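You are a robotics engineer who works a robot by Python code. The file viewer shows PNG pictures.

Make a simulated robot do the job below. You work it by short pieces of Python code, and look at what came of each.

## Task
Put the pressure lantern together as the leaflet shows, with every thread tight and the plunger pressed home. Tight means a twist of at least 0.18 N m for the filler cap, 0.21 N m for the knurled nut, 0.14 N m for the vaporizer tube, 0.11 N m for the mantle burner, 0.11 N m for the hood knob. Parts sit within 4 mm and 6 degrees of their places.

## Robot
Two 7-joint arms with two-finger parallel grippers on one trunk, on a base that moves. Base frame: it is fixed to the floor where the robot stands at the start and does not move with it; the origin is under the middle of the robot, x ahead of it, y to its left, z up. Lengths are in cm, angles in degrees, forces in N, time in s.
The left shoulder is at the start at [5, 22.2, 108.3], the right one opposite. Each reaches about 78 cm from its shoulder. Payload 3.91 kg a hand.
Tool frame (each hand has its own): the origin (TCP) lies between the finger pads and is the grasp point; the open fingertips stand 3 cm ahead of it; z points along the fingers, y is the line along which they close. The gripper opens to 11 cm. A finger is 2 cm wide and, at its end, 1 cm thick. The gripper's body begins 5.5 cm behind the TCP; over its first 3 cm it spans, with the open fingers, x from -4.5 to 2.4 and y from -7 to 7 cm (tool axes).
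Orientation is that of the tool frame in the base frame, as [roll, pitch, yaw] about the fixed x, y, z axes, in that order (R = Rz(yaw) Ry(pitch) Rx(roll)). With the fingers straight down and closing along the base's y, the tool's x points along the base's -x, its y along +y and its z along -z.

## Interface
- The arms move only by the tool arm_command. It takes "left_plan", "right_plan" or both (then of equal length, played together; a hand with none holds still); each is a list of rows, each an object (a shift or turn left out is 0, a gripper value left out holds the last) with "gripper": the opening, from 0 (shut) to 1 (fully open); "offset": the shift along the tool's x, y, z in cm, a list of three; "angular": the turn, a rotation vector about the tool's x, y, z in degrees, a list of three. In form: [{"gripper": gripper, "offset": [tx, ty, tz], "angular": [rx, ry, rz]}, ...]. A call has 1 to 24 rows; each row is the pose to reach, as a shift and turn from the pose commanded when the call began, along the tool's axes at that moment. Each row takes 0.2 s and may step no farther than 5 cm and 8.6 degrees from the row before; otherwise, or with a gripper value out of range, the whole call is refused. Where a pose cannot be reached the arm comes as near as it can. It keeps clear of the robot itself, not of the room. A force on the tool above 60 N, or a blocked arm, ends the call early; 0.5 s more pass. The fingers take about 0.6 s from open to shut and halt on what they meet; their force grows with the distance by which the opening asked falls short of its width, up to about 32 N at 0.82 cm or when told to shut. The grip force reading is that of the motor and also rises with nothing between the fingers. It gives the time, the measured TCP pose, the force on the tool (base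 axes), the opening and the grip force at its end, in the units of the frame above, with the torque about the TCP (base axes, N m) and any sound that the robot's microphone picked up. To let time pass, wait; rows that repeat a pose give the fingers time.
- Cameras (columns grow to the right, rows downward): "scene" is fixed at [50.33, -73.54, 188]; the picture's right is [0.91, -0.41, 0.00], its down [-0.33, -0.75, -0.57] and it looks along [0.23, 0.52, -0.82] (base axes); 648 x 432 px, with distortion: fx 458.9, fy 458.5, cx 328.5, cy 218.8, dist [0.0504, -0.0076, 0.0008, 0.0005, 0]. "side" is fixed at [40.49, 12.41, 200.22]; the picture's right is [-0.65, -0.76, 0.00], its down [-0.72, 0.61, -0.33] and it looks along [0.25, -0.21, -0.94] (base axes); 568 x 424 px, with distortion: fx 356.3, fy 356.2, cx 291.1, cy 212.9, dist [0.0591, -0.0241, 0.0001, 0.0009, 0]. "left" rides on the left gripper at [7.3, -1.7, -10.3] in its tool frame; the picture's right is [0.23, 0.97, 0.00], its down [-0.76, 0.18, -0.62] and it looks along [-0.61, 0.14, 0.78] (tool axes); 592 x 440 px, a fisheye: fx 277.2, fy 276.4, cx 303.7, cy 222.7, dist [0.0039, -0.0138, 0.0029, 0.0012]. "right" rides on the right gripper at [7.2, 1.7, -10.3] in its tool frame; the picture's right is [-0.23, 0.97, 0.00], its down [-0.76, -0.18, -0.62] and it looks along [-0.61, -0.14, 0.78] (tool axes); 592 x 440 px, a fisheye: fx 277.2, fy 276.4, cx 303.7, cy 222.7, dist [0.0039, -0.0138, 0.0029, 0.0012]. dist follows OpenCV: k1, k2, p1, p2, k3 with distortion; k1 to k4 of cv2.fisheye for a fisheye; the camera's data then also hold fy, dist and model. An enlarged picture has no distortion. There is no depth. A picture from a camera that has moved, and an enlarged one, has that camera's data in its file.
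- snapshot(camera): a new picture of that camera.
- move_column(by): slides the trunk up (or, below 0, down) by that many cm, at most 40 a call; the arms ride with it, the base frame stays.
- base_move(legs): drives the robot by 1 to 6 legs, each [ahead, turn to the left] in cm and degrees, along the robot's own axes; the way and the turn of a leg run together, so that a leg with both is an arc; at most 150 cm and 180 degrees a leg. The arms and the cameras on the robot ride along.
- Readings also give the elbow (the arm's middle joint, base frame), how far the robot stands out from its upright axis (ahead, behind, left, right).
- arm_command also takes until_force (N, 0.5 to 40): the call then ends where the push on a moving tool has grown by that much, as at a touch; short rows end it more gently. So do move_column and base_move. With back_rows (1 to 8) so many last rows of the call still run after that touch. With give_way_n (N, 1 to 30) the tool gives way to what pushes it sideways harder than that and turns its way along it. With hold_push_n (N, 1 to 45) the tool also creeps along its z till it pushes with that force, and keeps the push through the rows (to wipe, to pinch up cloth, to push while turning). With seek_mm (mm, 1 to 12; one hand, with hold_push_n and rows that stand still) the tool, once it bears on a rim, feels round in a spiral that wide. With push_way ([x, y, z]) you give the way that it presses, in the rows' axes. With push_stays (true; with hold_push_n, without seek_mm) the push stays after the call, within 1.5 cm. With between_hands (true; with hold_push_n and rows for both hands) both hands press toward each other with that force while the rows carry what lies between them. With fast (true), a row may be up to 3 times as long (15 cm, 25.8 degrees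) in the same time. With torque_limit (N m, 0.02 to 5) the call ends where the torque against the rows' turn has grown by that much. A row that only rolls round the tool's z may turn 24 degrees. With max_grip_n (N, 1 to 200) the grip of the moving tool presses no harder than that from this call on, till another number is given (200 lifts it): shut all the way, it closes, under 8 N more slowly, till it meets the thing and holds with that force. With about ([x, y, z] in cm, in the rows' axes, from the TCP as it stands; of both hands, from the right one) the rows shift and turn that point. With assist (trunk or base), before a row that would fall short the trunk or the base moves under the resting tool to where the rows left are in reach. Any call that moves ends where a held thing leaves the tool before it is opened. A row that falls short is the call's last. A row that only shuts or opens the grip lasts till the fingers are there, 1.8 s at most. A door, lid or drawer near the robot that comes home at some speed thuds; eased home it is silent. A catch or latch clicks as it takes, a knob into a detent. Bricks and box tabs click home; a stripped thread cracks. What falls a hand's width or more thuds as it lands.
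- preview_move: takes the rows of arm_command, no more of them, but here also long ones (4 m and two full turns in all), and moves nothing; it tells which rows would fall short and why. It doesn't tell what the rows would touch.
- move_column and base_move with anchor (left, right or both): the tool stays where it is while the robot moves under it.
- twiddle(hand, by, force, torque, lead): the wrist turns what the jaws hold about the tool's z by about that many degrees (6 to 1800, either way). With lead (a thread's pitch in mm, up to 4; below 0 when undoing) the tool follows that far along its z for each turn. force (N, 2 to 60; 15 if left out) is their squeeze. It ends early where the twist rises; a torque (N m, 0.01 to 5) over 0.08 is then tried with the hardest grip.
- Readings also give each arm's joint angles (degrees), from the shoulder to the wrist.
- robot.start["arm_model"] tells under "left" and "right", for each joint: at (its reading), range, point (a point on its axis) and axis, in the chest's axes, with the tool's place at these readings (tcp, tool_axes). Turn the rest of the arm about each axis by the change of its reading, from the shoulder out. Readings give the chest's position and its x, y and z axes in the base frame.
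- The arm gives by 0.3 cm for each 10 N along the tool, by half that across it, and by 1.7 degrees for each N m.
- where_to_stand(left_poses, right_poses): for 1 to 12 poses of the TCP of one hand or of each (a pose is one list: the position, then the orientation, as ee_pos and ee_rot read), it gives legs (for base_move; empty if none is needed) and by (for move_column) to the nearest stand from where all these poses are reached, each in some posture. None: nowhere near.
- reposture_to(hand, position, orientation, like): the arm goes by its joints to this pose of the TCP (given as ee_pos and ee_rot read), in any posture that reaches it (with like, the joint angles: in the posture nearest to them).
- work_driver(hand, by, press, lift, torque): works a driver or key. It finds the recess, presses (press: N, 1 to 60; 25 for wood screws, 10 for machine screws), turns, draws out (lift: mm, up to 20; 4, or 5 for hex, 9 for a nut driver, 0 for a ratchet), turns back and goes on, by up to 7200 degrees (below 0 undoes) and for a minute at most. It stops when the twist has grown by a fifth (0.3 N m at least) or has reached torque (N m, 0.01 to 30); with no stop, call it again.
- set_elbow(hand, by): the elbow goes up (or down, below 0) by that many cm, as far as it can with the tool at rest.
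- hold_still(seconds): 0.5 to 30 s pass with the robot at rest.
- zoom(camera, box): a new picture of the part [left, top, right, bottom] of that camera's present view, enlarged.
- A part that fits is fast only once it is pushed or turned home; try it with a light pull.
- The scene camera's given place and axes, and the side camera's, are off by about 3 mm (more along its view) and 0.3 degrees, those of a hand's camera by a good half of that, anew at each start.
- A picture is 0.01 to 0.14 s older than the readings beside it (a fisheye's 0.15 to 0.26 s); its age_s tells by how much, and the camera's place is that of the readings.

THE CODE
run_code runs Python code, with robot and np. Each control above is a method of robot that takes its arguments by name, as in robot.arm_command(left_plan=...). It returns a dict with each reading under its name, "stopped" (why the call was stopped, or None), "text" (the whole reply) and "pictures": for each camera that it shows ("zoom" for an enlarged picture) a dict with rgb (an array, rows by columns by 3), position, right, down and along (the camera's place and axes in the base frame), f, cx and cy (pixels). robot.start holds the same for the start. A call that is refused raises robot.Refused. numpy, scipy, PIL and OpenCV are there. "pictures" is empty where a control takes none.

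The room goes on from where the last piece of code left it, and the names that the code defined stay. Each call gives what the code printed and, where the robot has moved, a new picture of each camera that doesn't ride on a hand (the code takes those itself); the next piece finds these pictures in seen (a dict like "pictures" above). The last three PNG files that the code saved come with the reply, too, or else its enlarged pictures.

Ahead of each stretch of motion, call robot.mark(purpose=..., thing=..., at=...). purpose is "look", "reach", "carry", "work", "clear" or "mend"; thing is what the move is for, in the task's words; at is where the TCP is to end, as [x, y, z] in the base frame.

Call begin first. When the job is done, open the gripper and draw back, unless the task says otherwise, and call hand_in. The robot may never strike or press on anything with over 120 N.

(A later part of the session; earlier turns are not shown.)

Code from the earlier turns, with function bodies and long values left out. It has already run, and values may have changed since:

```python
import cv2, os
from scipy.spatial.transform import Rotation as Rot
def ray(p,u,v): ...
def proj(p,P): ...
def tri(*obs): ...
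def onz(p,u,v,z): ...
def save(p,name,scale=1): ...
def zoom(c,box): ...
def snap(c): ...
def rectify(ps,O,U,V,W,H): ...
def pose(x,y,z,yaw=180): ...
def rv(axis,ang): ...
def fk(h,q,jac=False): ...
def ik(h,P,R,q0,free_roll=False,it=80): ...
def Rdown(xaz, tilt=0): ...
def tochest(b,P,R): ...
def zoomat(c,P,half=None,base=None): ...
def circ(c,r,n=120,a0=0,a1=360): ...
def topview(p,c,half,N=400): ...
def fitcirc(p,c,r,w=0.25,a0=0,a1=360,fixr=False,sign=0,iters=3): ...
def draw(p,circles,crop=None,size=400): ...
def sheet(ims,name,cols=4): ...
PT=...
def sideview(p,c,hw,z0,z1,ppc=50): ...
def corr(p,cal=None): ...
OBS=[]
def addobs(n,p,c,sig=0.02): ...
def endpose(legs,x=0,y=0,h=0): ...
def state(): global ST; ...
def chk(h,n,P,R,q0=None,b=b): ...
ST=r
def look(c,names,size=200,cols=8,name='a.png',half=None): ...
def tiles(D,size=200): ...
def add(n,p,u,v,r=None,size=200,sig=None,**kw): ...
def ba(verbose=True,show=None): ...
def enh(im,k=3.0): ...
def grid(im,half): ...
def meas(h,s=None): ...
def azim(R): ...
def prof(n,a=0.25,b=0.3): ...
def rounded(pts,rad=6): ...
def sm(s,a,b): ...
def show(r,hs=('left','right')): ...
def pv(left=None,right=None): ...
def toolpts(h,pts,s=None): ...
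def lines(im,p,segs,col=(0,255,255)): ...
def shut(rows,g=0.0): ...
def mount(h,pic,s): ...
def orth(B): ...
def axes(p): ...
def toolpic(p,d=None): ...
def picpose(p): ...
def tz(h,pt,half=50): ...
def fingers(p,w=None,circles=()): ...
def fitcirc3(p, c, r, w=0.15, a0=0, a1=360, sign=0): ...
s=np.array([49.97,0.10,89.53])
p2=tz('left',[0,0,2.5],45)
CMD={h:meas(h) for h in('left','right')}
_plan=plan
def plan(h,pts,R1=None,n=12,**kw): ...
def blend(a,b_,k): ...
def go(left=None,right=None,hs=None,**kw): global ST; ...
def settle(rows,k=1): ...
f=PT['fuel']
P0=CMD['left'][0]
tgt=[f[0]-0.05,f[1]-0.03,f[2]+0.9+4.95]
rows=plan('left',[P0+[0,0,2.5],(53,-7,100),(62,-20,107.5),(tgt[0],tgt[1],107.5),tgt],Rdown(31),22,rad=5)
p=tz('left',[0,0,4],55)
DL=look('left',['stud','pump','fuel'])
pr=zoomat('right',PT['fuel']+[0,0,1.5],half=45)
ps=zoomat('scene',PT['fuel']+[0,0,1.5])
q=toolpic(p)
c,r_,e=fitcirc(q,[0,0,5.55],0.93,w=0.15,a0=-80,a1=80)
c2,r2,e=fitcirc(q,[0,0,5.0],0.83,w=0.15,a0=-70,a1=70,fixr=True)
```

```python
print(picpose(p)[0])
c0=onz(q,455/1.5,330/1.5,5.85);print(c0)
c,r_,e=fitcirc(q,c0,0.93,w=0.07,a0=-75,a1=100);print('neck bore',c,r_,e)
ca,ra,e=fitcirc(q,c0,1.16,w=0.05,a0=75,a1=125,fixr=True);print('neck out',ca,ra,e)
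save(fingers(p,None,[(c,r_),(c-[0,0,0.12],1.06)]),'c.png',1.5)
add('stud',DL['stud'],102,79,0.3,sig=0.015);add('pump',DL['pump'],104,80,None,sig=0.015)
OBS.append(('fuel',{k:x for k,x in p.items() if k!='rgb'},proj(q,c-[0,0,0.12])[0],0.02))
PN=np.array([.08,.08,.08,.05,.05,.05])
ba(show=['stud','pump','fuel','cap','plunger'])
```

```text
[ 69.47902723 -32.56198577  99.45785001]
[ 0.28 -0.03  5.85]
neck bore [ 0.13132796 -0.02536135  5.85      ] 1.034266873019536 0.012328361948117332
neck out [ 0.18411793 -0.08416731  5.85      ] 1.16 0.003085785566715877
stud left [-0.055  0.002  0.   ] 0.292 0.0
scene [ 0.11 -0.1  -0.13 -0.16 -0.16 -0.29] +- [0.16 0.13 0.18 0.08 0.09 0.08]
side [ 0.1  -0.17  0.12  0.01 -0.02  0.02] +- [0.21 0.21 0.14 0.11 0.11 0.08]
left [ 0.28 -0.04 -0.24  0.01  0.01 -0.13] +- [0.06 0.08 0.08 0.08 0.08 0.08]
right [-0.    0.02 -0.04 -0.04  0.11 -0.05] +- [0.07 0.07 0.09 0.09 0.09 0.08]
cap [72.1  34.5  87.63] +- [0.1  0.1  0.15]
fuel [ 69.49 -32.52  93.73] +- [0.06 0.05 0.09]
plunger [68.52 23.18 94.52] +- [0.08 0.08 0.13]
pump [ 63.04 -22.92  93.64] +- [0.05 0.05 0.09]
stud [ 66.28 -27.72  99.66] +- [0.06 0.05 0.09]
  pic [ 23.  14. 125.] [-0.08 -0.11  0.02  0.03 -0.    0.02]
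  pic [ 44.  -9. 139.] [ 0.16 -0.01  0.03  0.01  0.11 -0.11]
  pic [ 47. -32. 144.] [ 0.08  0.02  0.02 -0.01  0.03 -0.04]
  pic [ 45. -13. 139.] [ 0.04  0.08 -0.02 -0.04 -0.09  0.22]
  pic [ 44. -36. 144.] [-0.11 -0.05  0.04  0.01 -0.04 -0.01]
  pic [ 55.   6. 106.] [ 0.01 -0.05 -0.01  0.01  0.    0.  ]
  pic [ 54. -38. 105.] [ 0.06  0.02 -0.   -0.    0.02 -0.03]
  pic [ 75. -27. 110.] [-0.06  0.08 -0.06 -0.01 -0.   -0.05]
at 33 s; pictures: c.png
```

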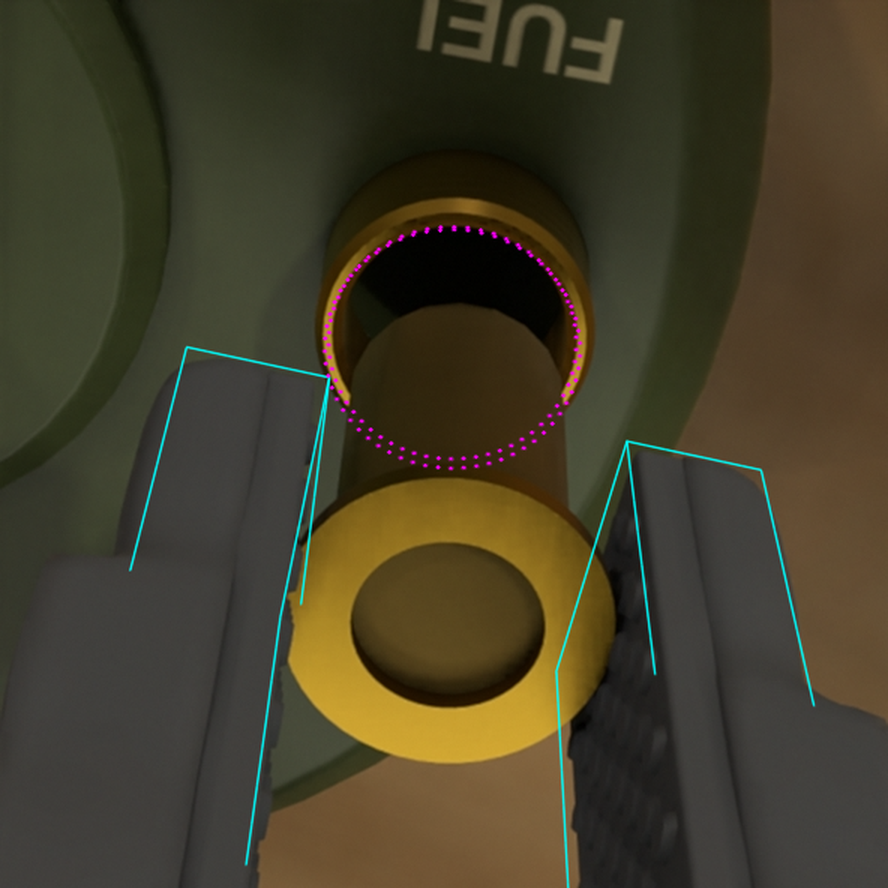

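```python
def rel(h,pts,n,**kw):
    P,R=CMD[h];return plan(h,[P+R@np.array(x,float) for x in pts],None,n,**kw)
robot.mark(purpose='carry',thing='strainer',at=[69.55,-32.45,96.8])
rows=rel('left',[[0.15,-0.05,0.5],[0.15,-0.05,2.75]],7,rad=0.3)
go(settle(rows),until_force=4,hs=['left'])
pr=zoomat('right',PT['fuel']+[0,0,1.5],half=45);a=sideview(corr(pr),PT['fuel'],2.5,91,99,100)
if not ST['stopped']:
    robot.mark(purpose='clear',thing='strainer',at=[69.55,-32.45,96.8])
    go([{'gripper':2.7/11},{'gripper':3.3/11},{'gripper':3.3/11},{'gripper':3.3/11}],hs=['left'])
pr=zoomat('right',PT['fuel']+[0,0,1.5],half=45)
sheet([a,sideview(corr(pr),PT['fuel'],2.5,91,99,100)],'b.png',2)
```

```text
left len 2.8 maxstep 0.50 cm 0.0 deg
t 34.3 stopped: None chest [18.1, -15.79, 122.24]
  left [69.51, -32.41, 96.55] [180.0, 0.3, 31.2] F [-0.2, -0.3, 0.3] T [-0.04, 0.0, 0.01] w 2.15 g 22.6 q [88.4, -2.9, -103.3, 48.2, -82.0, 79.2, 97.6]
  > left joints allow a turn about the tool's z of: [270.0, -70.0]
  meas-cmd left [-0.03 -0.03 -0.18] [-0.13  0.15  0.13]
t 35.9 stopped: None chest [18.11, -15.79, 122.24]
  left [69.51, -32.41, 96.55] [180.0, 0.3, 31.2] F [0.4, 0.3, 0.0] T [0.01, -0.03, 0.01] w 3.25 g 0.0 q [88.4, -2.9, -103.3, 48.3, -82.0, 79.1, 97.7]
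  > left joints allow a turn about the tool's z of: [270.0, -70.0]
  meas-cmd left [-0.02 -0.02 -0.12] [-0.08  0.1   0.08]
at 36 s; pictures: scene, side, b.png
```

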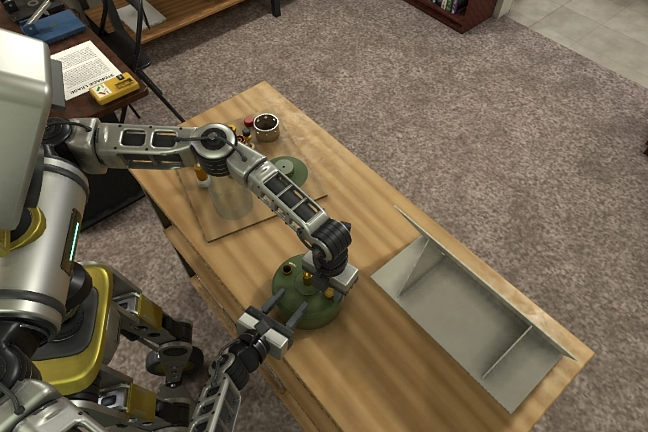

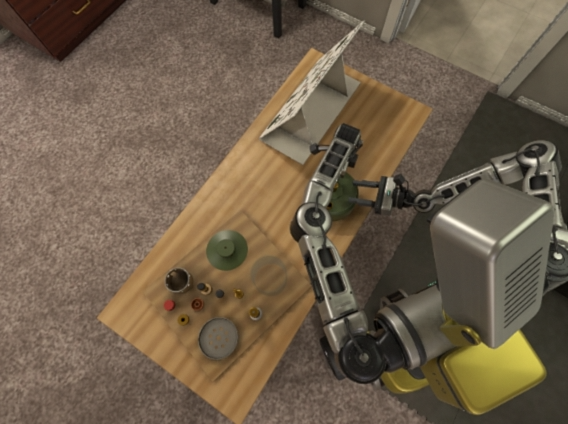

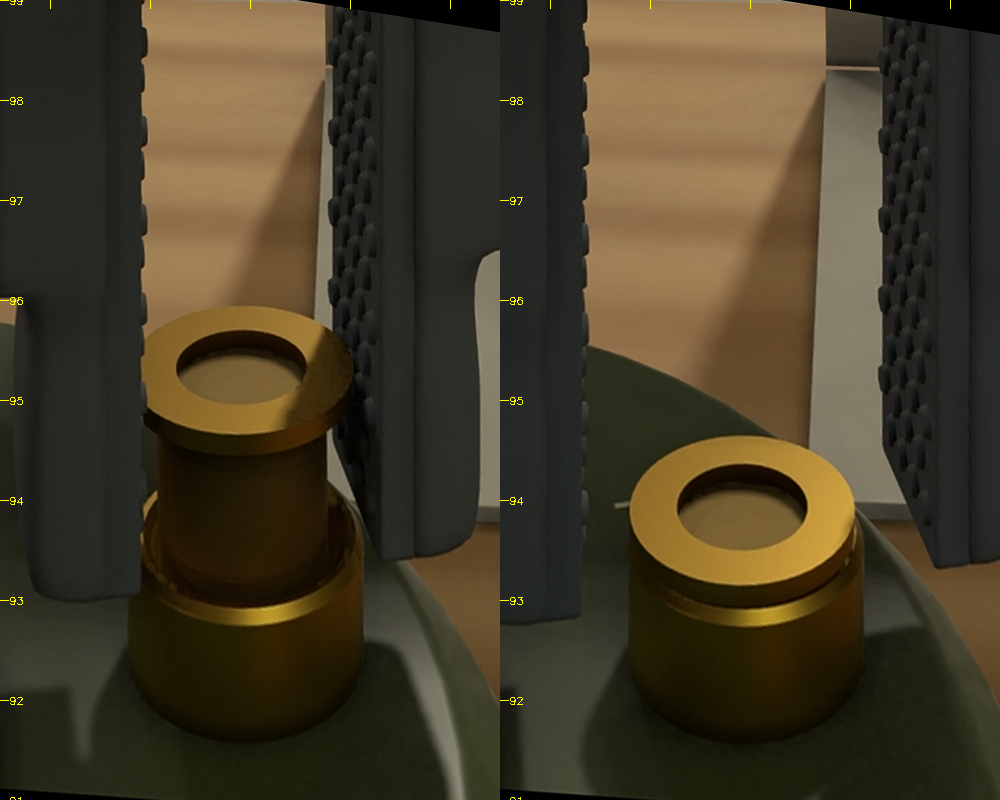

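```python
g=PT['plunger'];P0=CMD['left'][0];tgt=np.array([g[0],g[1],g[2]-1.75+3])
robot.mark(purpose='reach',thing='plunger',at=tgt.tolist())
rows=plan('left',[P0+[0,0,9.5],(g[0],g[1],104.5),tgt],Rdown(-32),23,turn=-63,rspan=(0.12,0.85),grip=4.2,gspan=(0.1,0.5),rad=6)
for P,R in plan.poses: print(P.round(1),end='')
pv(rows)
go(settle(rows),hs=['left'])
p=tz('left',[0,0,2.5],60);q=toolpic(p)
c,r_,e=fitcirc(q,[0,0,1.25],0.83,w=0.2);print(c,r_,e)
save(fingers(p,None,[(c,r_)]),'a.png',1.5)
```

```text
left len 69.3 maxstep 3.80 cm 5.7 deg
[ 69.5 -32.4  97.1][ 69.5 -32.4  98.6][ 69.5 -32.4 100.9][ 69.5 -31.5 103.8][ 69.5 -28.7 105.7][ 69.4 -25.  105.9][ 69.3 -21.2 105.8][ 69.2 -17.4 105.7][ 69.2 -13.6 105.6][ 69.1  -9.8 105.5][ 69.   -6.  105.4][ 69.   -2.2 105.2][ 68.9   1.6 105.1][ 68.8   5.4 105. ][ 68.8   9.2 104.9][ 68.7  13.  104.8][ 68.6  16.8 104.7][ 68.6  20.2 104.1][ 68.5  22.5 101.9][68.5 23.1 99.4][68.5 23.2 97.4][68.5 23.2 96.2][68.5 23.2 95.8]every row is in reach
t 41.0 stopped: None chest [18.09, -15.79, 121.79]
  left [68.58, 23.2, 95.92] [179.8, 0.3, -32.1] F [0.0, 1.0, 0.6] T [-0.01, 0.01, -0.01] w 4.16 g 0.0 q [94.2, 84.3, -107.4, 89.2, -89.3, 77.1, -11.5]
  > left joints allow a turn about the tool's z of: [160.0, -180.0]
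  meas-cmd left [0.06 0.02 0.15] [-0.01  0.36 -0.1 ]
[-0.01172123 -0.01674254  1.25      ] 0.912926261047595 0.023171977378634703
at 41 s; pictures: scene, side, a.png
```

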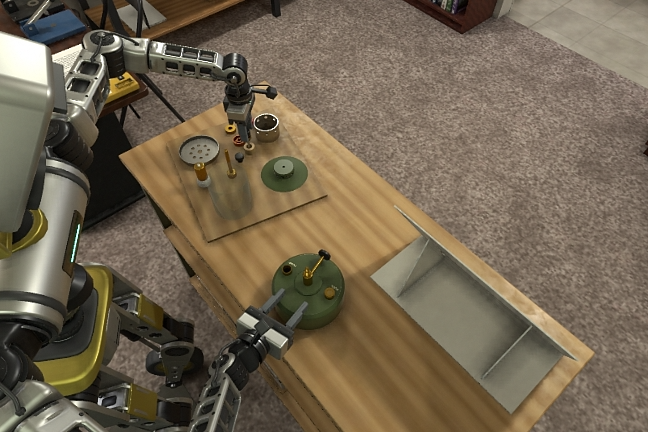

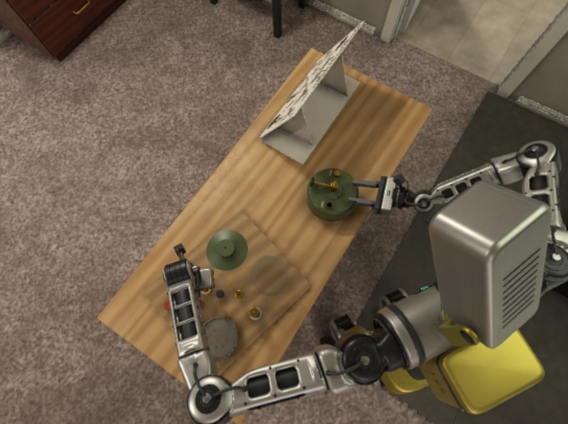

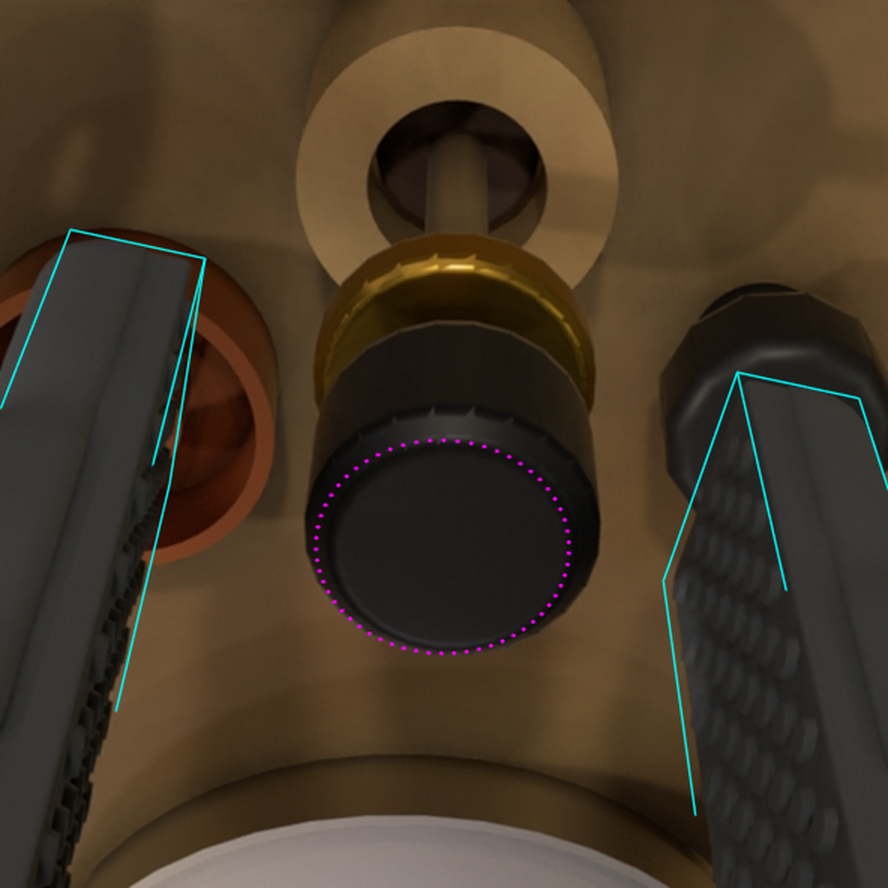

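```python
EL=look('left',['cap','nut','cup','collar','knob','hood','vap'])
ims=tiles(EL)
go([{'gripper':0.0}],max_grip_n=200,hs=['left'])
g=PT['pump'];P0=CMD['left'][0];tgt=np.array([g[0],g[1],g[2]+1.0+9.95])
robot.mark(purpose='carry',thing='plunger',at=[float(g[0]),float(g[1]),98.0])
rows=plan('left',[P0+[0,0,13.5],(g[0],g[1],109.5),tgt],Rdown(-32),24,rad=6)
for P,R in plan.poses: print(P.round(1),end='')
pv(rows)
sheet(ims,'a.png',7)
```

```text
t 41.6 stopped: None chest [18.09, -15.79, 121.79]
  left [68.6, 23.2, 95.94] [179.8, 0.3, -32.1] F [0.5, 0.1, -0.1] T [-0.01, -0.06, -0.01] w 2.05 g 32.0 q [94.2, 84.3, -107.3, 89.2, -89.4, 77.2, -11.5]
  > left joints allow a turn about the tool's z of: [160.0, -180.0]
  meas-cmd left [0.06 0.01 0.12] [-0.01  0.23 -0.06]
left len 60.9 maxstep 3.20 cm 0.0 deg
[68.6 23.2 96.3][68.6 23.2 97.4][68.6 23.2 99.3][ 68.6  23.2 101.8][ 68.5  23.1 104.7][ 68.4  22.  107.6][ 68.1  19.3 109.2][ 67.7  16.1 109.4][ 67.3  13.  109.4][ 67.    9.8 109.4][ 66.6   6.6 109.4][ 66.2   3.4 109.4][ 65.8   0.3 109.4][ 65.4  -2.9 109.4][ 65.1  -6.1 109.5][ 64.7  -9.3 109.5][ 64.3 -12.5 109.5][ 63.9 -15.6 109.5][ 63.6 -18.5 109.4][ 63.3 -20.9 108.8][ 63.1 -22.5 107.4][ 63.  -22.9 105.9][ 63.  -22.9 104.9][ 63.  -22.9 104.6]every row is in reach
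at 42 s; pictures: scene, side, a.png
```

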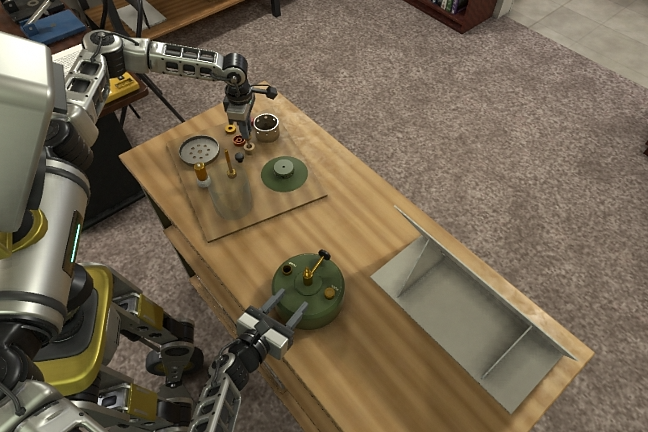

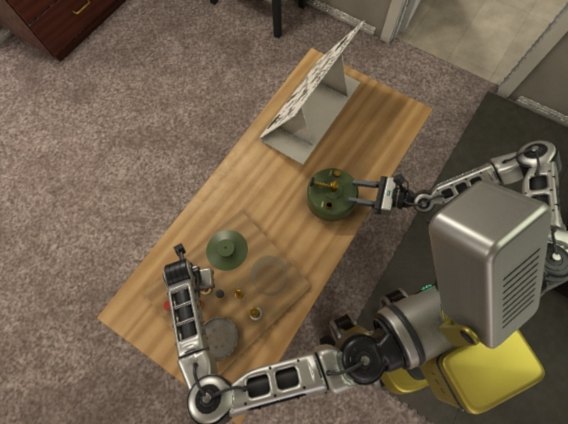

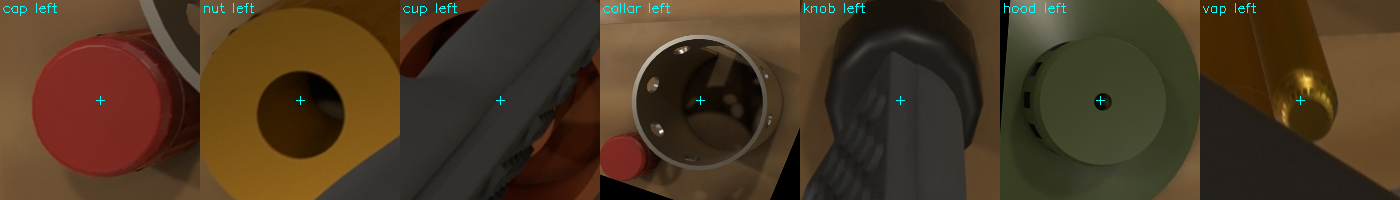

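```python
go(settle(rows),hs=['left'])
if not ST['stopped']:
    robot.mark(purpose='reach',thing='fount',at=[59.35,-32.45,93.9])
    P,R=CMD['right'];dn=R.T@np.array([0,0,-1.]);print(dn)
    go(right=[{'offset':(dn*d).tolist()} for d in(0.4,0.8,1.1,1.4,1.7,2.0)],until_force=5)
p=tz('left',[0,0,8],50);save(fingers(p),'a.png',1.5)
pr=zoomat('right',PT['pump']+[0,0,2],half=55);save(pr,'b.png',1.5)
```

```text
Traceback (most recent call last):
  File "code35", line 2, in <module>
    go(settle(rows),hs=['left'])
    ~~^^^^^^^^^^^^^^^^^^^^^^^^^^
  File "code29", line 14, in go
    ST=robot.arm_command(**a,**kw);show(ST,hs or ('left','right'))
Refused: the rows must be a list of 1 to 24 entries
at 42 s; pictures: none, as the robot has not moved
```

```python
rows=plan('left',[P0+[0,0,13.5],(g[0],g[1],109.5),tgt],Rdown(-32),23,rad=6)
go(settle(rows),hs=['left'])
if not ST['stopped']:
    robot.mark(purpose='reach',thing='fount',at=[59.35,-32.45,93.9])
    P,R=CMD['right'];dn=R.T@np.array([0,0,-1.]);print(dn)
    go(right=[{'offset':(dn*d).tolist()} for d in(0.4,0.8,1.1,1.3,1.5,1.7,1.9,2.1)],until_force=5)
p=tz('left',[0,0,8],50);save(fingers(p),'a.png',1.5)
pr=zoomat('right',PT['pump']+[0,0,2],half=55);save(pr,'b.png',1.5)
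```

```text
left len 60.9 maxstep 3.34 cm 0.0 deg
t 46.5 stopped: None chest [18.24, -15.79, 122.07]
  left [63.07, -22.86, 104.47] [179.8, 0.3, -32.1] F [-0.3, -0.7, -1.0] T [0.01, 0.01, -0.01] w 2.03 g 32.2 q [99.8, 21.6, -100.0, 91.6, -80.8, 83.5, 52.4]
  > left joints allow a turn about the tool's z of: [220.0, -120.0]
  meas-cmd left [ 0.03  0.06 -0.12] [-0.01  0.36 -0.1 ]
[-0.96547263 -0.0022733   0.26049459]
t 48.3 stopped: stopped in row 7 (right hand): the force on the tool changed by as much as was asked; the commanded pose now lies on the row's line, as far along as the tool got chest [18.23, -15.79, 122.06]
  left [63.06, -22.85, 104.51] [179.8, 0.3, -32.1] F [-0.3, 1.0, -0.1] T [0.0, -0.01, -0.06] w 2.03 g 32.1 q [99.8, 21.6, -100.0, 91.6, -80.8, 83.5, 52.4]
  right [59.48, -32.39, 94.34] [179.7, -75.0, 34.6] F [0.4, -0.2, -0.1] T [0.04, 0.01, 0.04] w 5.01 g 0.0 q [76.6, 44.0, -122.6, 112.3, -55.3, -32.7, -51.1]
  > right joints allow a turn about the tool's z of: [360.0, -130.0]
  > stopped in row 7 (right hand): the force on the tool changed by as much as was asked; the commanded pose now lies on the row's line, as far along as the tool got
at 48 s; pictures: scene, side, a.png, b.png
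```

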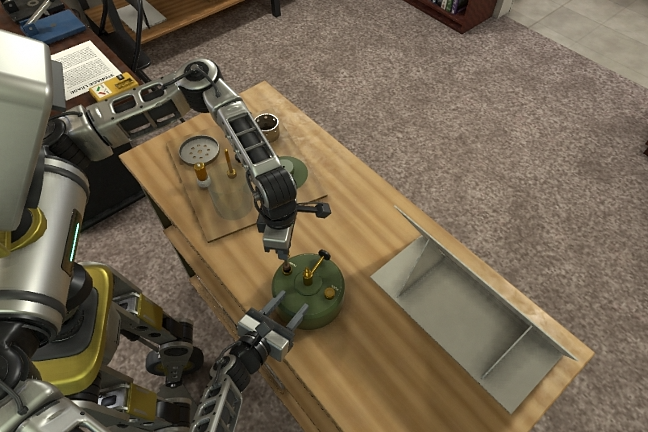

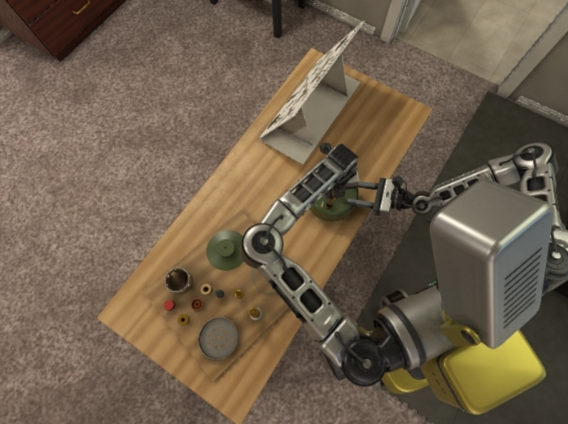

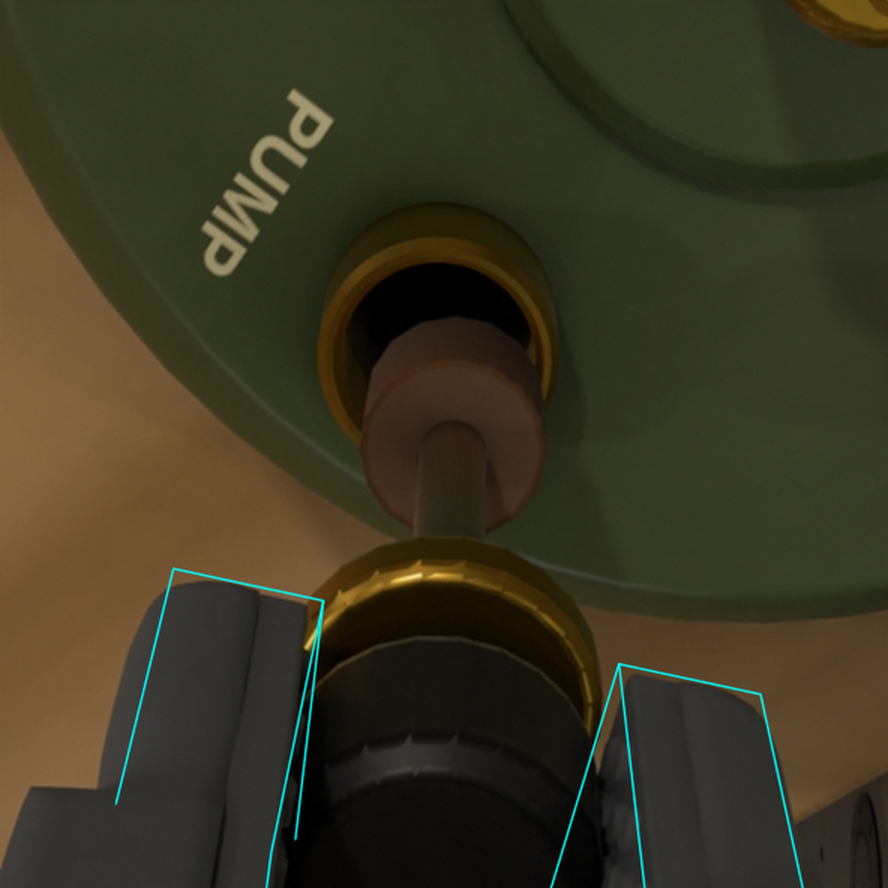

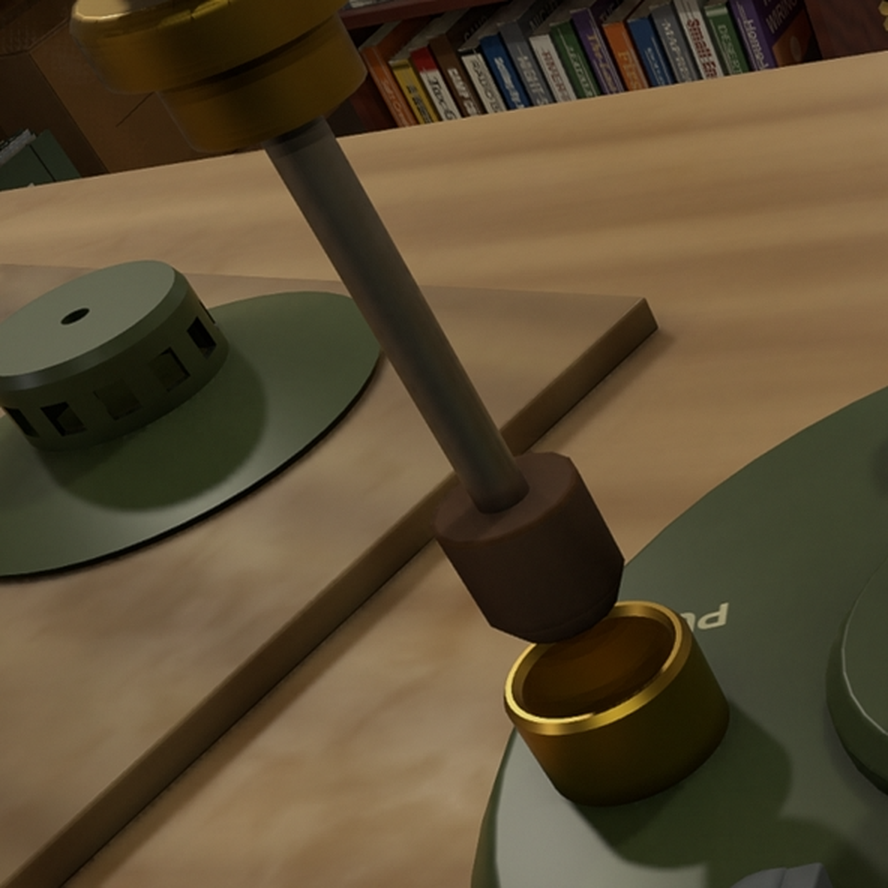

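```python
robot.mark(purpose='work',thing='fount',at=[59.45,-32.4,94.0])
go(right=[{}]*6,hold_push_n=10,push_way=dn.round(3).tolist(),push_stays=True)
p=tz('left',[0,0,9],50)
pr=zoomat('right',PT['pump']+[0,0,2.5],half=60)
def sv(p,c,hw,z0,z1,ppc=100):
    im=sideview(p,c,hw,z0,z1,ppc);cv2.line(im,(im.shape[1]//2,0),(im.shape[1]//2,im.shape[0]),(0,255,255),1);return im
sheet([sv(corr(pr),PT['pump'],2,91.5,101.5),sv(corr(p),PT['pump'],2,90,100),sv(corr(zoomat('scene',PT['pump']+[0,0,2])),PT['pump'],2,90,100)],'b.png',3)
```

```text
t 49.7 stopped: None chest [18.03, -15.81, 121.98]
  left [62.95, -22.97, 104.56] [179.8, 0.2, -32.1] F [0.6, 0.5, -0.2] T [0.01, -0.02, 0.0] w 2.03 g 32.1 q [99.8, 21.6, -100.0, 91.6, -80.8, 83.5, 52.4]
  right [59.47, -32.43, 94.29] [179.8, -75.9, 34.3] F [0.5, -0.6, 9.5] T [0.32, -0.13, 0.02] w 5.01 g 0.0 q [75.4, 44.2, -121.9, 111.8, -57.6, -32.9, -49.7]
  > right joints allow a turn about the tool's z of: [360.0, -130.0]
at 50 s; pictures: scene, side, b.png
```

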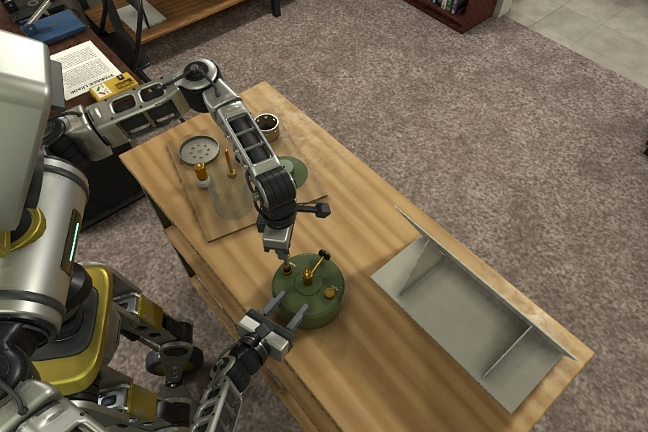

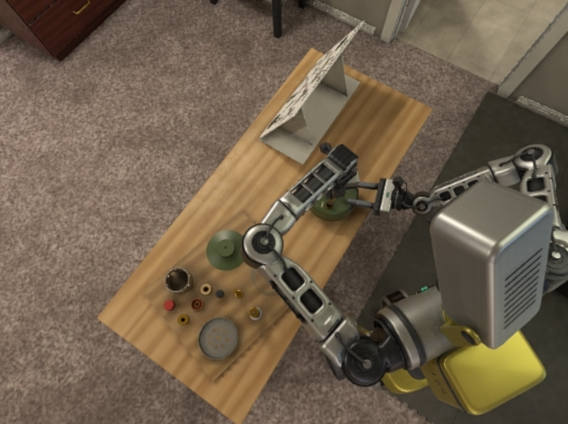

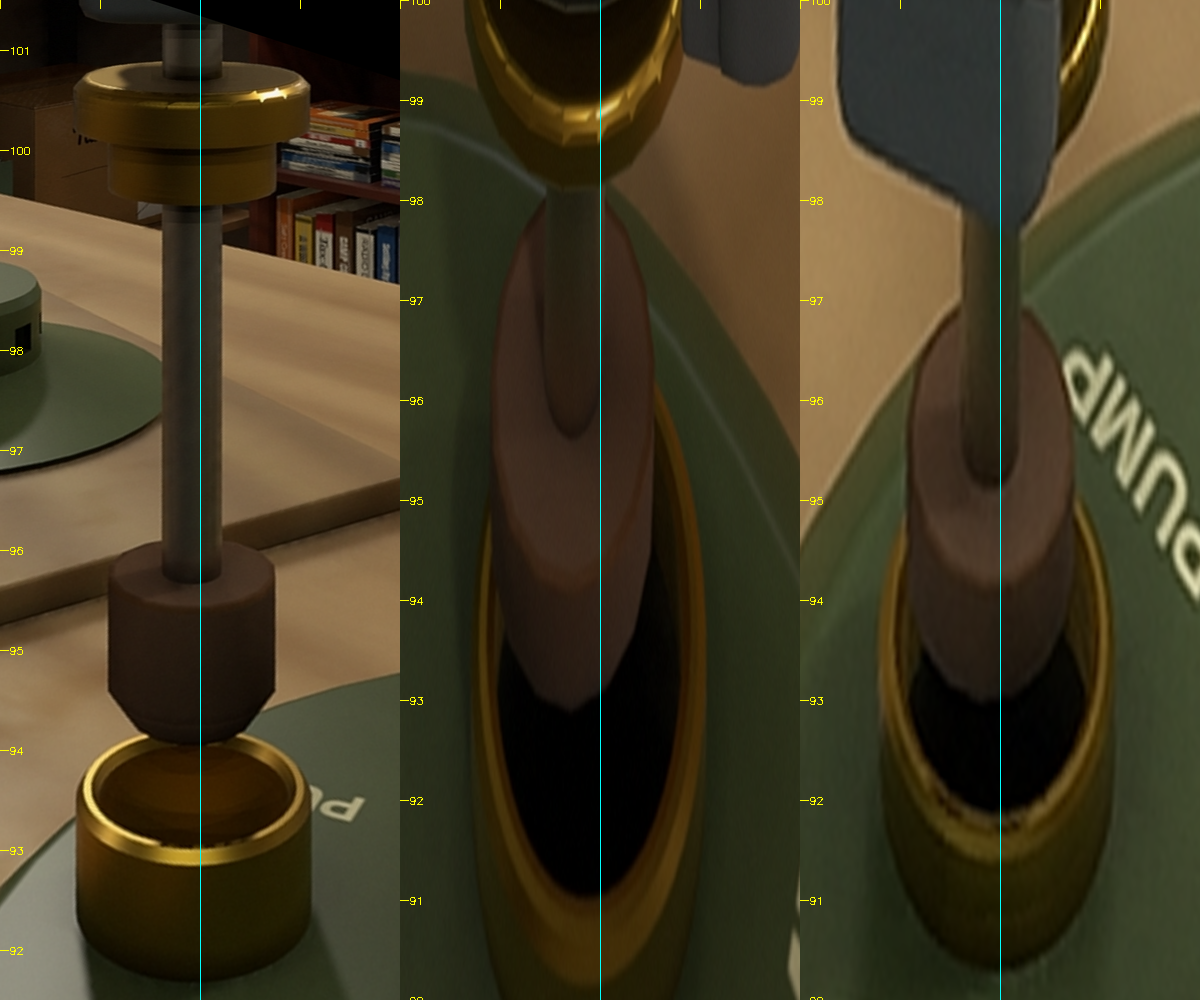

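```python
robot.mark(purpose='carry',thing='plunger',at=[63.15,-22.8,97.9])
P,R=CMD['left'];d=np.array([0.11,0.13,0])
rows=plan('left',[P+d+[0,0,-0.45],P+d+[0,0,-6.9]],None,14,rad=0.3,ease=(0.25,0.4))
go(rows,until_force=6)
pr=zoomat('right',PT['pump']+[0,0,1.5],half=50)
save(sv(corr(pr),PT['pump'],3,91.5,99),'b.png')
```

```text
left len 6.9 maxstep 0.66 cm 0.0 deg
t 53.8 stopped: stopped in row 14 (left hand): the force on the tool changed by as much as was asked; the commanded pose now lies on the row's line, as far along as the tool got chest [18.01, -15.83, 121.98]
  left [63.03, -22.87, 98.07] [179.8, 0.2, -32.1] F [-2.6, -1.2, -0.4] T [0.02, -0.02, 0.05] w 2.03 g 32.1 q [93.2, 21.0, -103.8, 90.8, -86.9, 77.4, 52.8]
  right [59.38, -32.39, 94.27] [179.8, -75.9, 34.3] F [0.4, 0.1, 8.5] T [0.27, -0.09, 0.01] w 5.01 g 0.3 q [75.4, 44.2, -121.9, 111.8, -57.5, -32.9, -49.7]
  > left joints allow a turn about the tool's z of: [220.0, -120.0]
  > heard: snap
  > stopped in row 14 (left hand): the force on the tool changed by as much as was asked; the commanded pose now lies on the row's line, as far along as the tool got
at 54 s; pictures: scene, side, b.png
```

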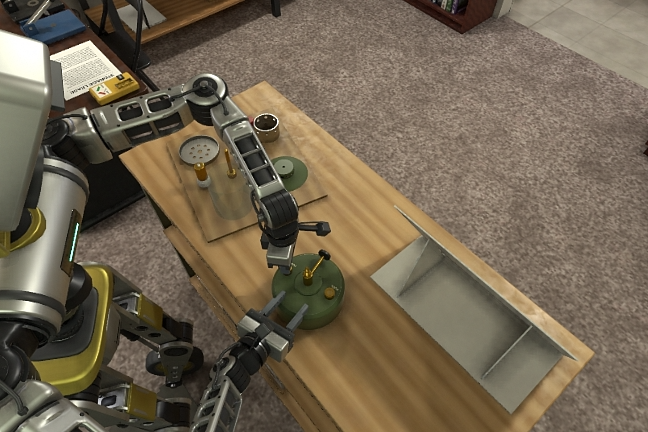

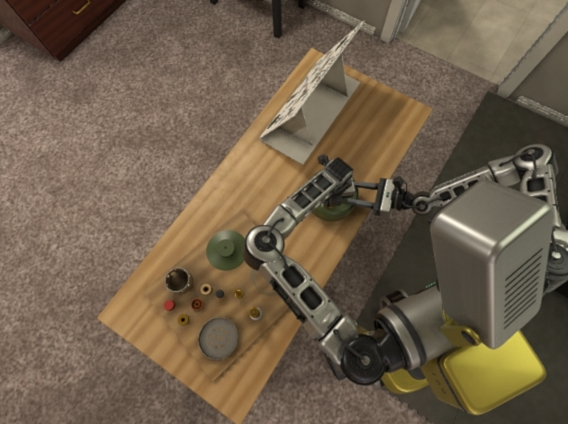

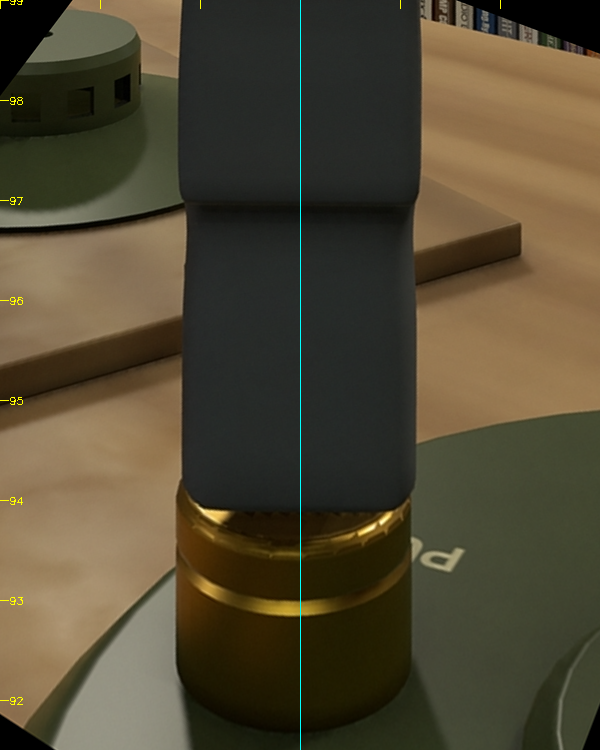

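```python
robot.mark(purpose='work',thing='plunger',at=[63.05,-22.85,98.0])
Z=lambda zs:[{'offset':[0,0,float(z)]} for z in zs]
go(Z([0.2,0.4,0.55,0.55,0.55,0.55]),hs=['left'])
a=sv(corr(zoomat('right',PT['pump']+[0,0,1.5],half=50)),PT['pump'],2,91.5,96)
go(Z([-0.25,-0.5,-0.62,-0.69,-0.69,-0.69,-0.69]),hs=['left'])
b2=sv(corr(zoomat('right',PT['pump']+[0,0,1.5],half=50)),PT['pump'],2,91.5,96)
sheet([a,b2],'b.png',2)
```

```text
t 55.1 stopped: None chest [17.92, -15.82, 122.07]
  left [63.03, -22.87, 98.07] [179.8, 0.2, -32.1] F [-2.3, 1.1, 10.9] T [0.11, 0.08, 0.03] w 2.03 g 31.6 q [93.0, 20.9, -103.7, 90.6, -86.9, 77.4, 52.7]
  > left joints allow a turn about the tool's z of: [220.0, -120.0]
  meas-cmd left [0.   0.   0.55] [0. 0. 0.]
t 56.6 stopped: None chest [18.21, -15.76, 122.06]
  left [63.03, -22.87, 98.07] [179.9, 0.1, -32.1] F [0.1, -3.0, -2.8] T [0.02, -0.05, 0.0] w 2.03 g 32.1 q [93.2, 21.1, -103.7, 91.0, -87.0, 77.4, 53.0]
  > left joints allow a turn about the tool's z of: [220.0, -120.0]
  meas-cmd left [-0.   -0.   -0.33] [ 0.03 -0.14 -0.  ]
at 57 s; pictures: scene, side, b.png
```

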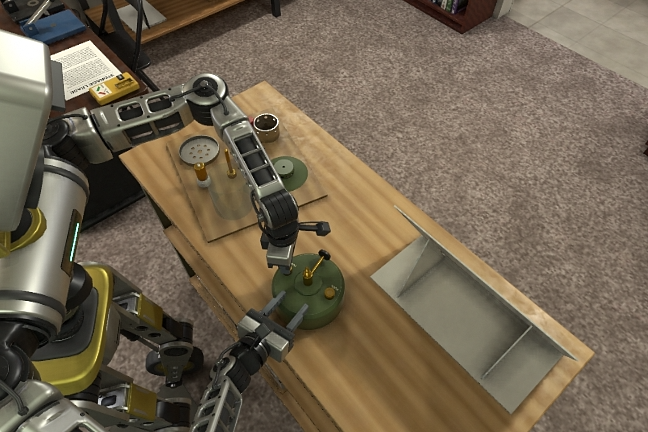

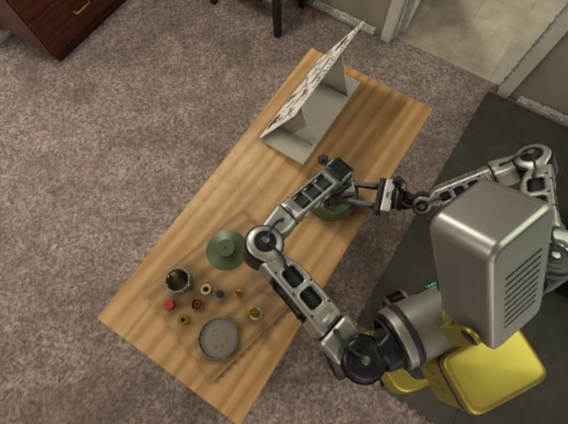

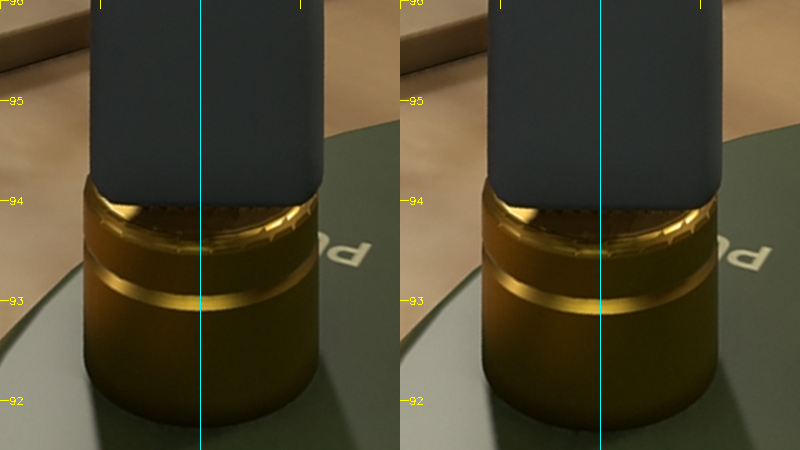

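```python
add('cap',EL['cap'],94,106,None,sig=0.025);add('nut',EL['nut'],100,114,0.65);add('collar',EL['collar'],99,102,3.42);add('hood',EL['hood'],103,101,2.79)
OBS[:]=[(('plunger0',)+o[1:]) if o[0]=='plunger' else o for o in OBS];PT['plunger0']=PT['plunger'].copy()
ba(verbose=False,show=['cap','nut','collar','hood','fuel','stud'])
CMD['left']=(meas('left')[0]+[0,0.03,0.12],Rdown(-32.05))
g=PT['cap'];P0=CMD['left'][0];tgt=np.array([g[0],g[1],g[2]-1.55+3])
robot.mark(purpose='clear',thing='plunger',at=(P0+[0,0,5]).tolist())
go([{'gripper':3.4/11}],hs=['left'])
robot.mark(purpose='reach',thing='filler cap',at=tgt.tolist())
rows=plan('left',[P0+[0,0,6],(70,14,103.5),(g[0],g[1],100),tgt],Rdown(100),23,turn=132,rspan=(0.08,0.85),grip=4.8,gspan=(0.1,0.5),rad=5)
for P,R in plan.poses: print(P.round(1),end='')
pv(rows)
go(settle(rows),hs=['left'],fast=True)
p=tz('left',[0,0,2.5],60);q=toolpic(p)
c,r_,e=fitcirc(q,[0,0,1.45],1.36,w=0.2);print(c,r_,e)
save(fingers(p,None,[(c,r_)]),'a.png',1.5)
```

```text
nut left [-0.008 -0.004  0.   ] 0.659 0.003
collar left [ 0.008 -0.003  0.   ] 3.479 0.006
hood left [-0.018  0.024  0.   ] 2.828 0.008
cap [72.05 34.49 87.74] +- [0.07 0.08 0.12]
collar [75.71 27.81 90.94] +- [0.06 0.06 0.11]
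fuel [ 69.48 -32.5   93.77] +- [0.05 0.05 0.09]
hood [74.71 10.69 89.14] +- [0.05 0.05 0.1 ]
nut [65.79 33.72 87.16] +- [0.06 0.06 0.11]
stud [ 66.27 -27.7   99.69] +- [0.05 0.04 0.08]
t 57.6 stopped: None chest [18.18, -15.72, 122.06]
  left [62.94, -22.73, 98.06] [179.9, 0.1, -32.1] F [0.4, 0.4, -0.7] T [-0.02, 0.02, 0.02] w 3.43 g 0.1 q [93.2, 21.0, -103.7, 91.1, -87.0, 77.5, 53.1]
  > left joints allow a turn about the tool's z of: [220.0, -120.0]
  meas-cmd left [-0.09  0.11 -0.13] [-0.03  0.14 -0.05]
left len 71.8 maxstep 3.94 cm 11.3 deg
[ 63.  -22.8  98.7][ 63.  -22.8 100.2][ 63.2 -22.1 102.4][ 63.7 -19.5 104. ][ 64.3 -16.  104.1][ 65.1 -12.1 104. ][ 65.8  -8.3 103.9][ 66.5  -4.4 103.8][ 67.3  -0.5 103.8][ 68.    3.4 103.7][ 68.7   7.2 103.6][ 69.4  11.1 103.5][ 70.   15.  103.2][ 70.5  18.9 102.7][ 70.9  22.7 102. ][ 71.3  26.6 101.3][ 71.6  30.4 100.7][71.9 33.4 98.7][72.  34.5 95.7][72.1 34.5 92.9][72.1 34.5 90.9][72.1 34.5 89.6][72.1 34.5 89.2]every row is in reach
t 62.6 stopped: None chest [18.19, -15.72, 122.08]
  left [72.21, 34.58, 88.99] [-179.6, 0.1, 99.9] F [0.7, 0.1, -0.6] T [0.0, -0.01, 0.02] w 4.72 g 0.0 q [80.6, 72.4, -111.3, 50.1, -71.7, 65.7, 90.1]
  > left joints allow a turn about the tool's z of: [260.0, -80.0]
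  meas-cmd left [ 0.16  0.09 -0.2 ] [-0.17  0.38 -0.1 ]
[ 0.03836765 -0.11502209  1.45      ] 1.40104908356925 0.014348125024067453
at 63 s; pictures: scene, side, a.png
```

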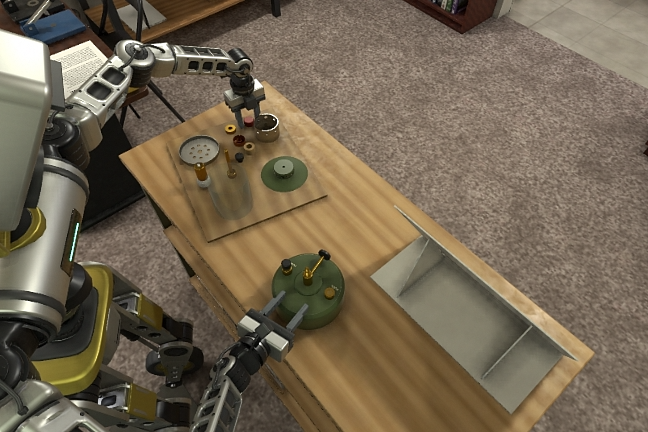

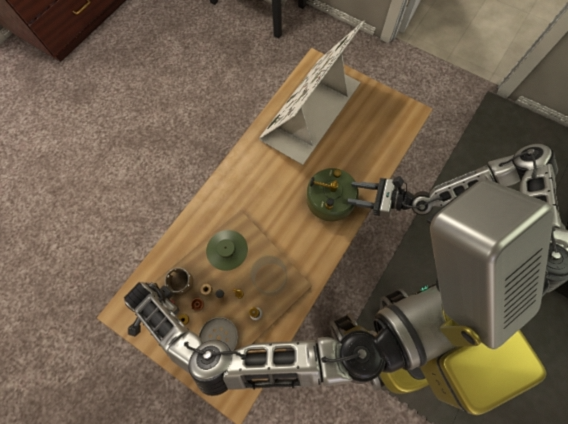

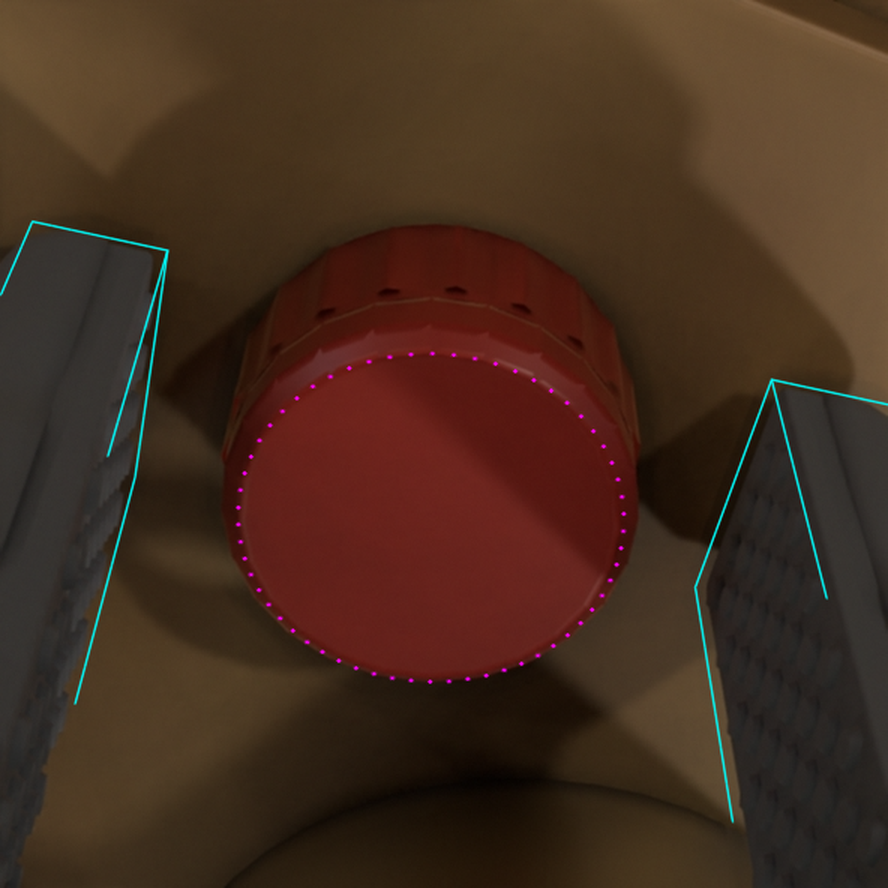

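```python
def level(h):
    # small turn (tool axes, degrees) that makes the measured tool z point straight down
    P,R=meas(h);return np.degrees(R.T@np.cross(R[:,2],[0,0,-1.]))
def grasp(dx,dy,w,dz=0,force=200,lv=True):
    a=(level('left')*(1 if lv else 0)).round(2);o=[float(dx),float(dy),float(dz)]
    rows=[{'offset':o,'angular':a.tolist(),'gripper':w/11},{'offset':o,'angular':a.tolist()},{'offset':o,'angular':a.tolist(),'gripper':0.0}]
    return go(rows,hs=['left'],max_grip_n=force)
CMD['left']=meas('left')
grasp(0.08,-0.1,3.9)
f=PT['fuel'];P0=CMD['left'][0];tgt=np.array([f[0],f[1],f[2]+0.2+0.7+3.3])
robot.mark(purpose='carry',thing='filler cap',at=[float(f[0]),float(f[1]),96.5])
rows=plan('left',[P0+[0,0,9],(73,5,101),(71.5,-18,105.5),(f[0],f[1],105.5),tgt],Rdown(92),23,turn=-8,rad=5)
for P,R in plan.poses: print(P.round(1),end='')
pv(rows)
```

```text
t 63.6 stopped: None chest [18.19, -15.72, 122.08]
  left [72.06, 34.56, 89.04] [179.6, -0.1, 100.0] F [-0.2, -0.1, -0.6] T [0.01, 0.01, -0.01] w 2.99 g 32.1 q [80.9, 73.4, -111.4, 51.9, -72.6, 64.6, 91.0]
  > left joints allow a turn about the tool's z of: [260.0, -80.0]
  meas-cmd left [-0.04 -0.08  0.05] [ 0.17 -0.38  0.1 ]
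left len 80.8 maxstep 4.43 cm 0.4 deg
[72.1 34.6 89.6][72.1 34.6 91.3][72.1 34.6 94. ][72.1 33.1 97.1][72.2 29.4 98.5][72.4 25.  99. ][72.5 20.6 99.4][72.7 16.2 99.9][ 72.8  11.8 100.3][ 72.9   7.4 100.8][ 72.8   3.  101.4][ 72.6  -1.4 102.2][ 72.3  -5.7 103.1][ 72.  -10.  103.9][ 71.7 -14.4 104.8][ 71.3 -18.8 105.3][ 70.8 -23.1 105.5][ 70.2 -27.2 105.5][ 69.7 -30.7 104.7][ 69.5 -32.3 102.2][ 69.5 -32.5  99.9][ 69.5 -32.5  98.5][ 69.5 -32.5  98. ]every row is in reach
at 64 s; pictures: scene, side
```

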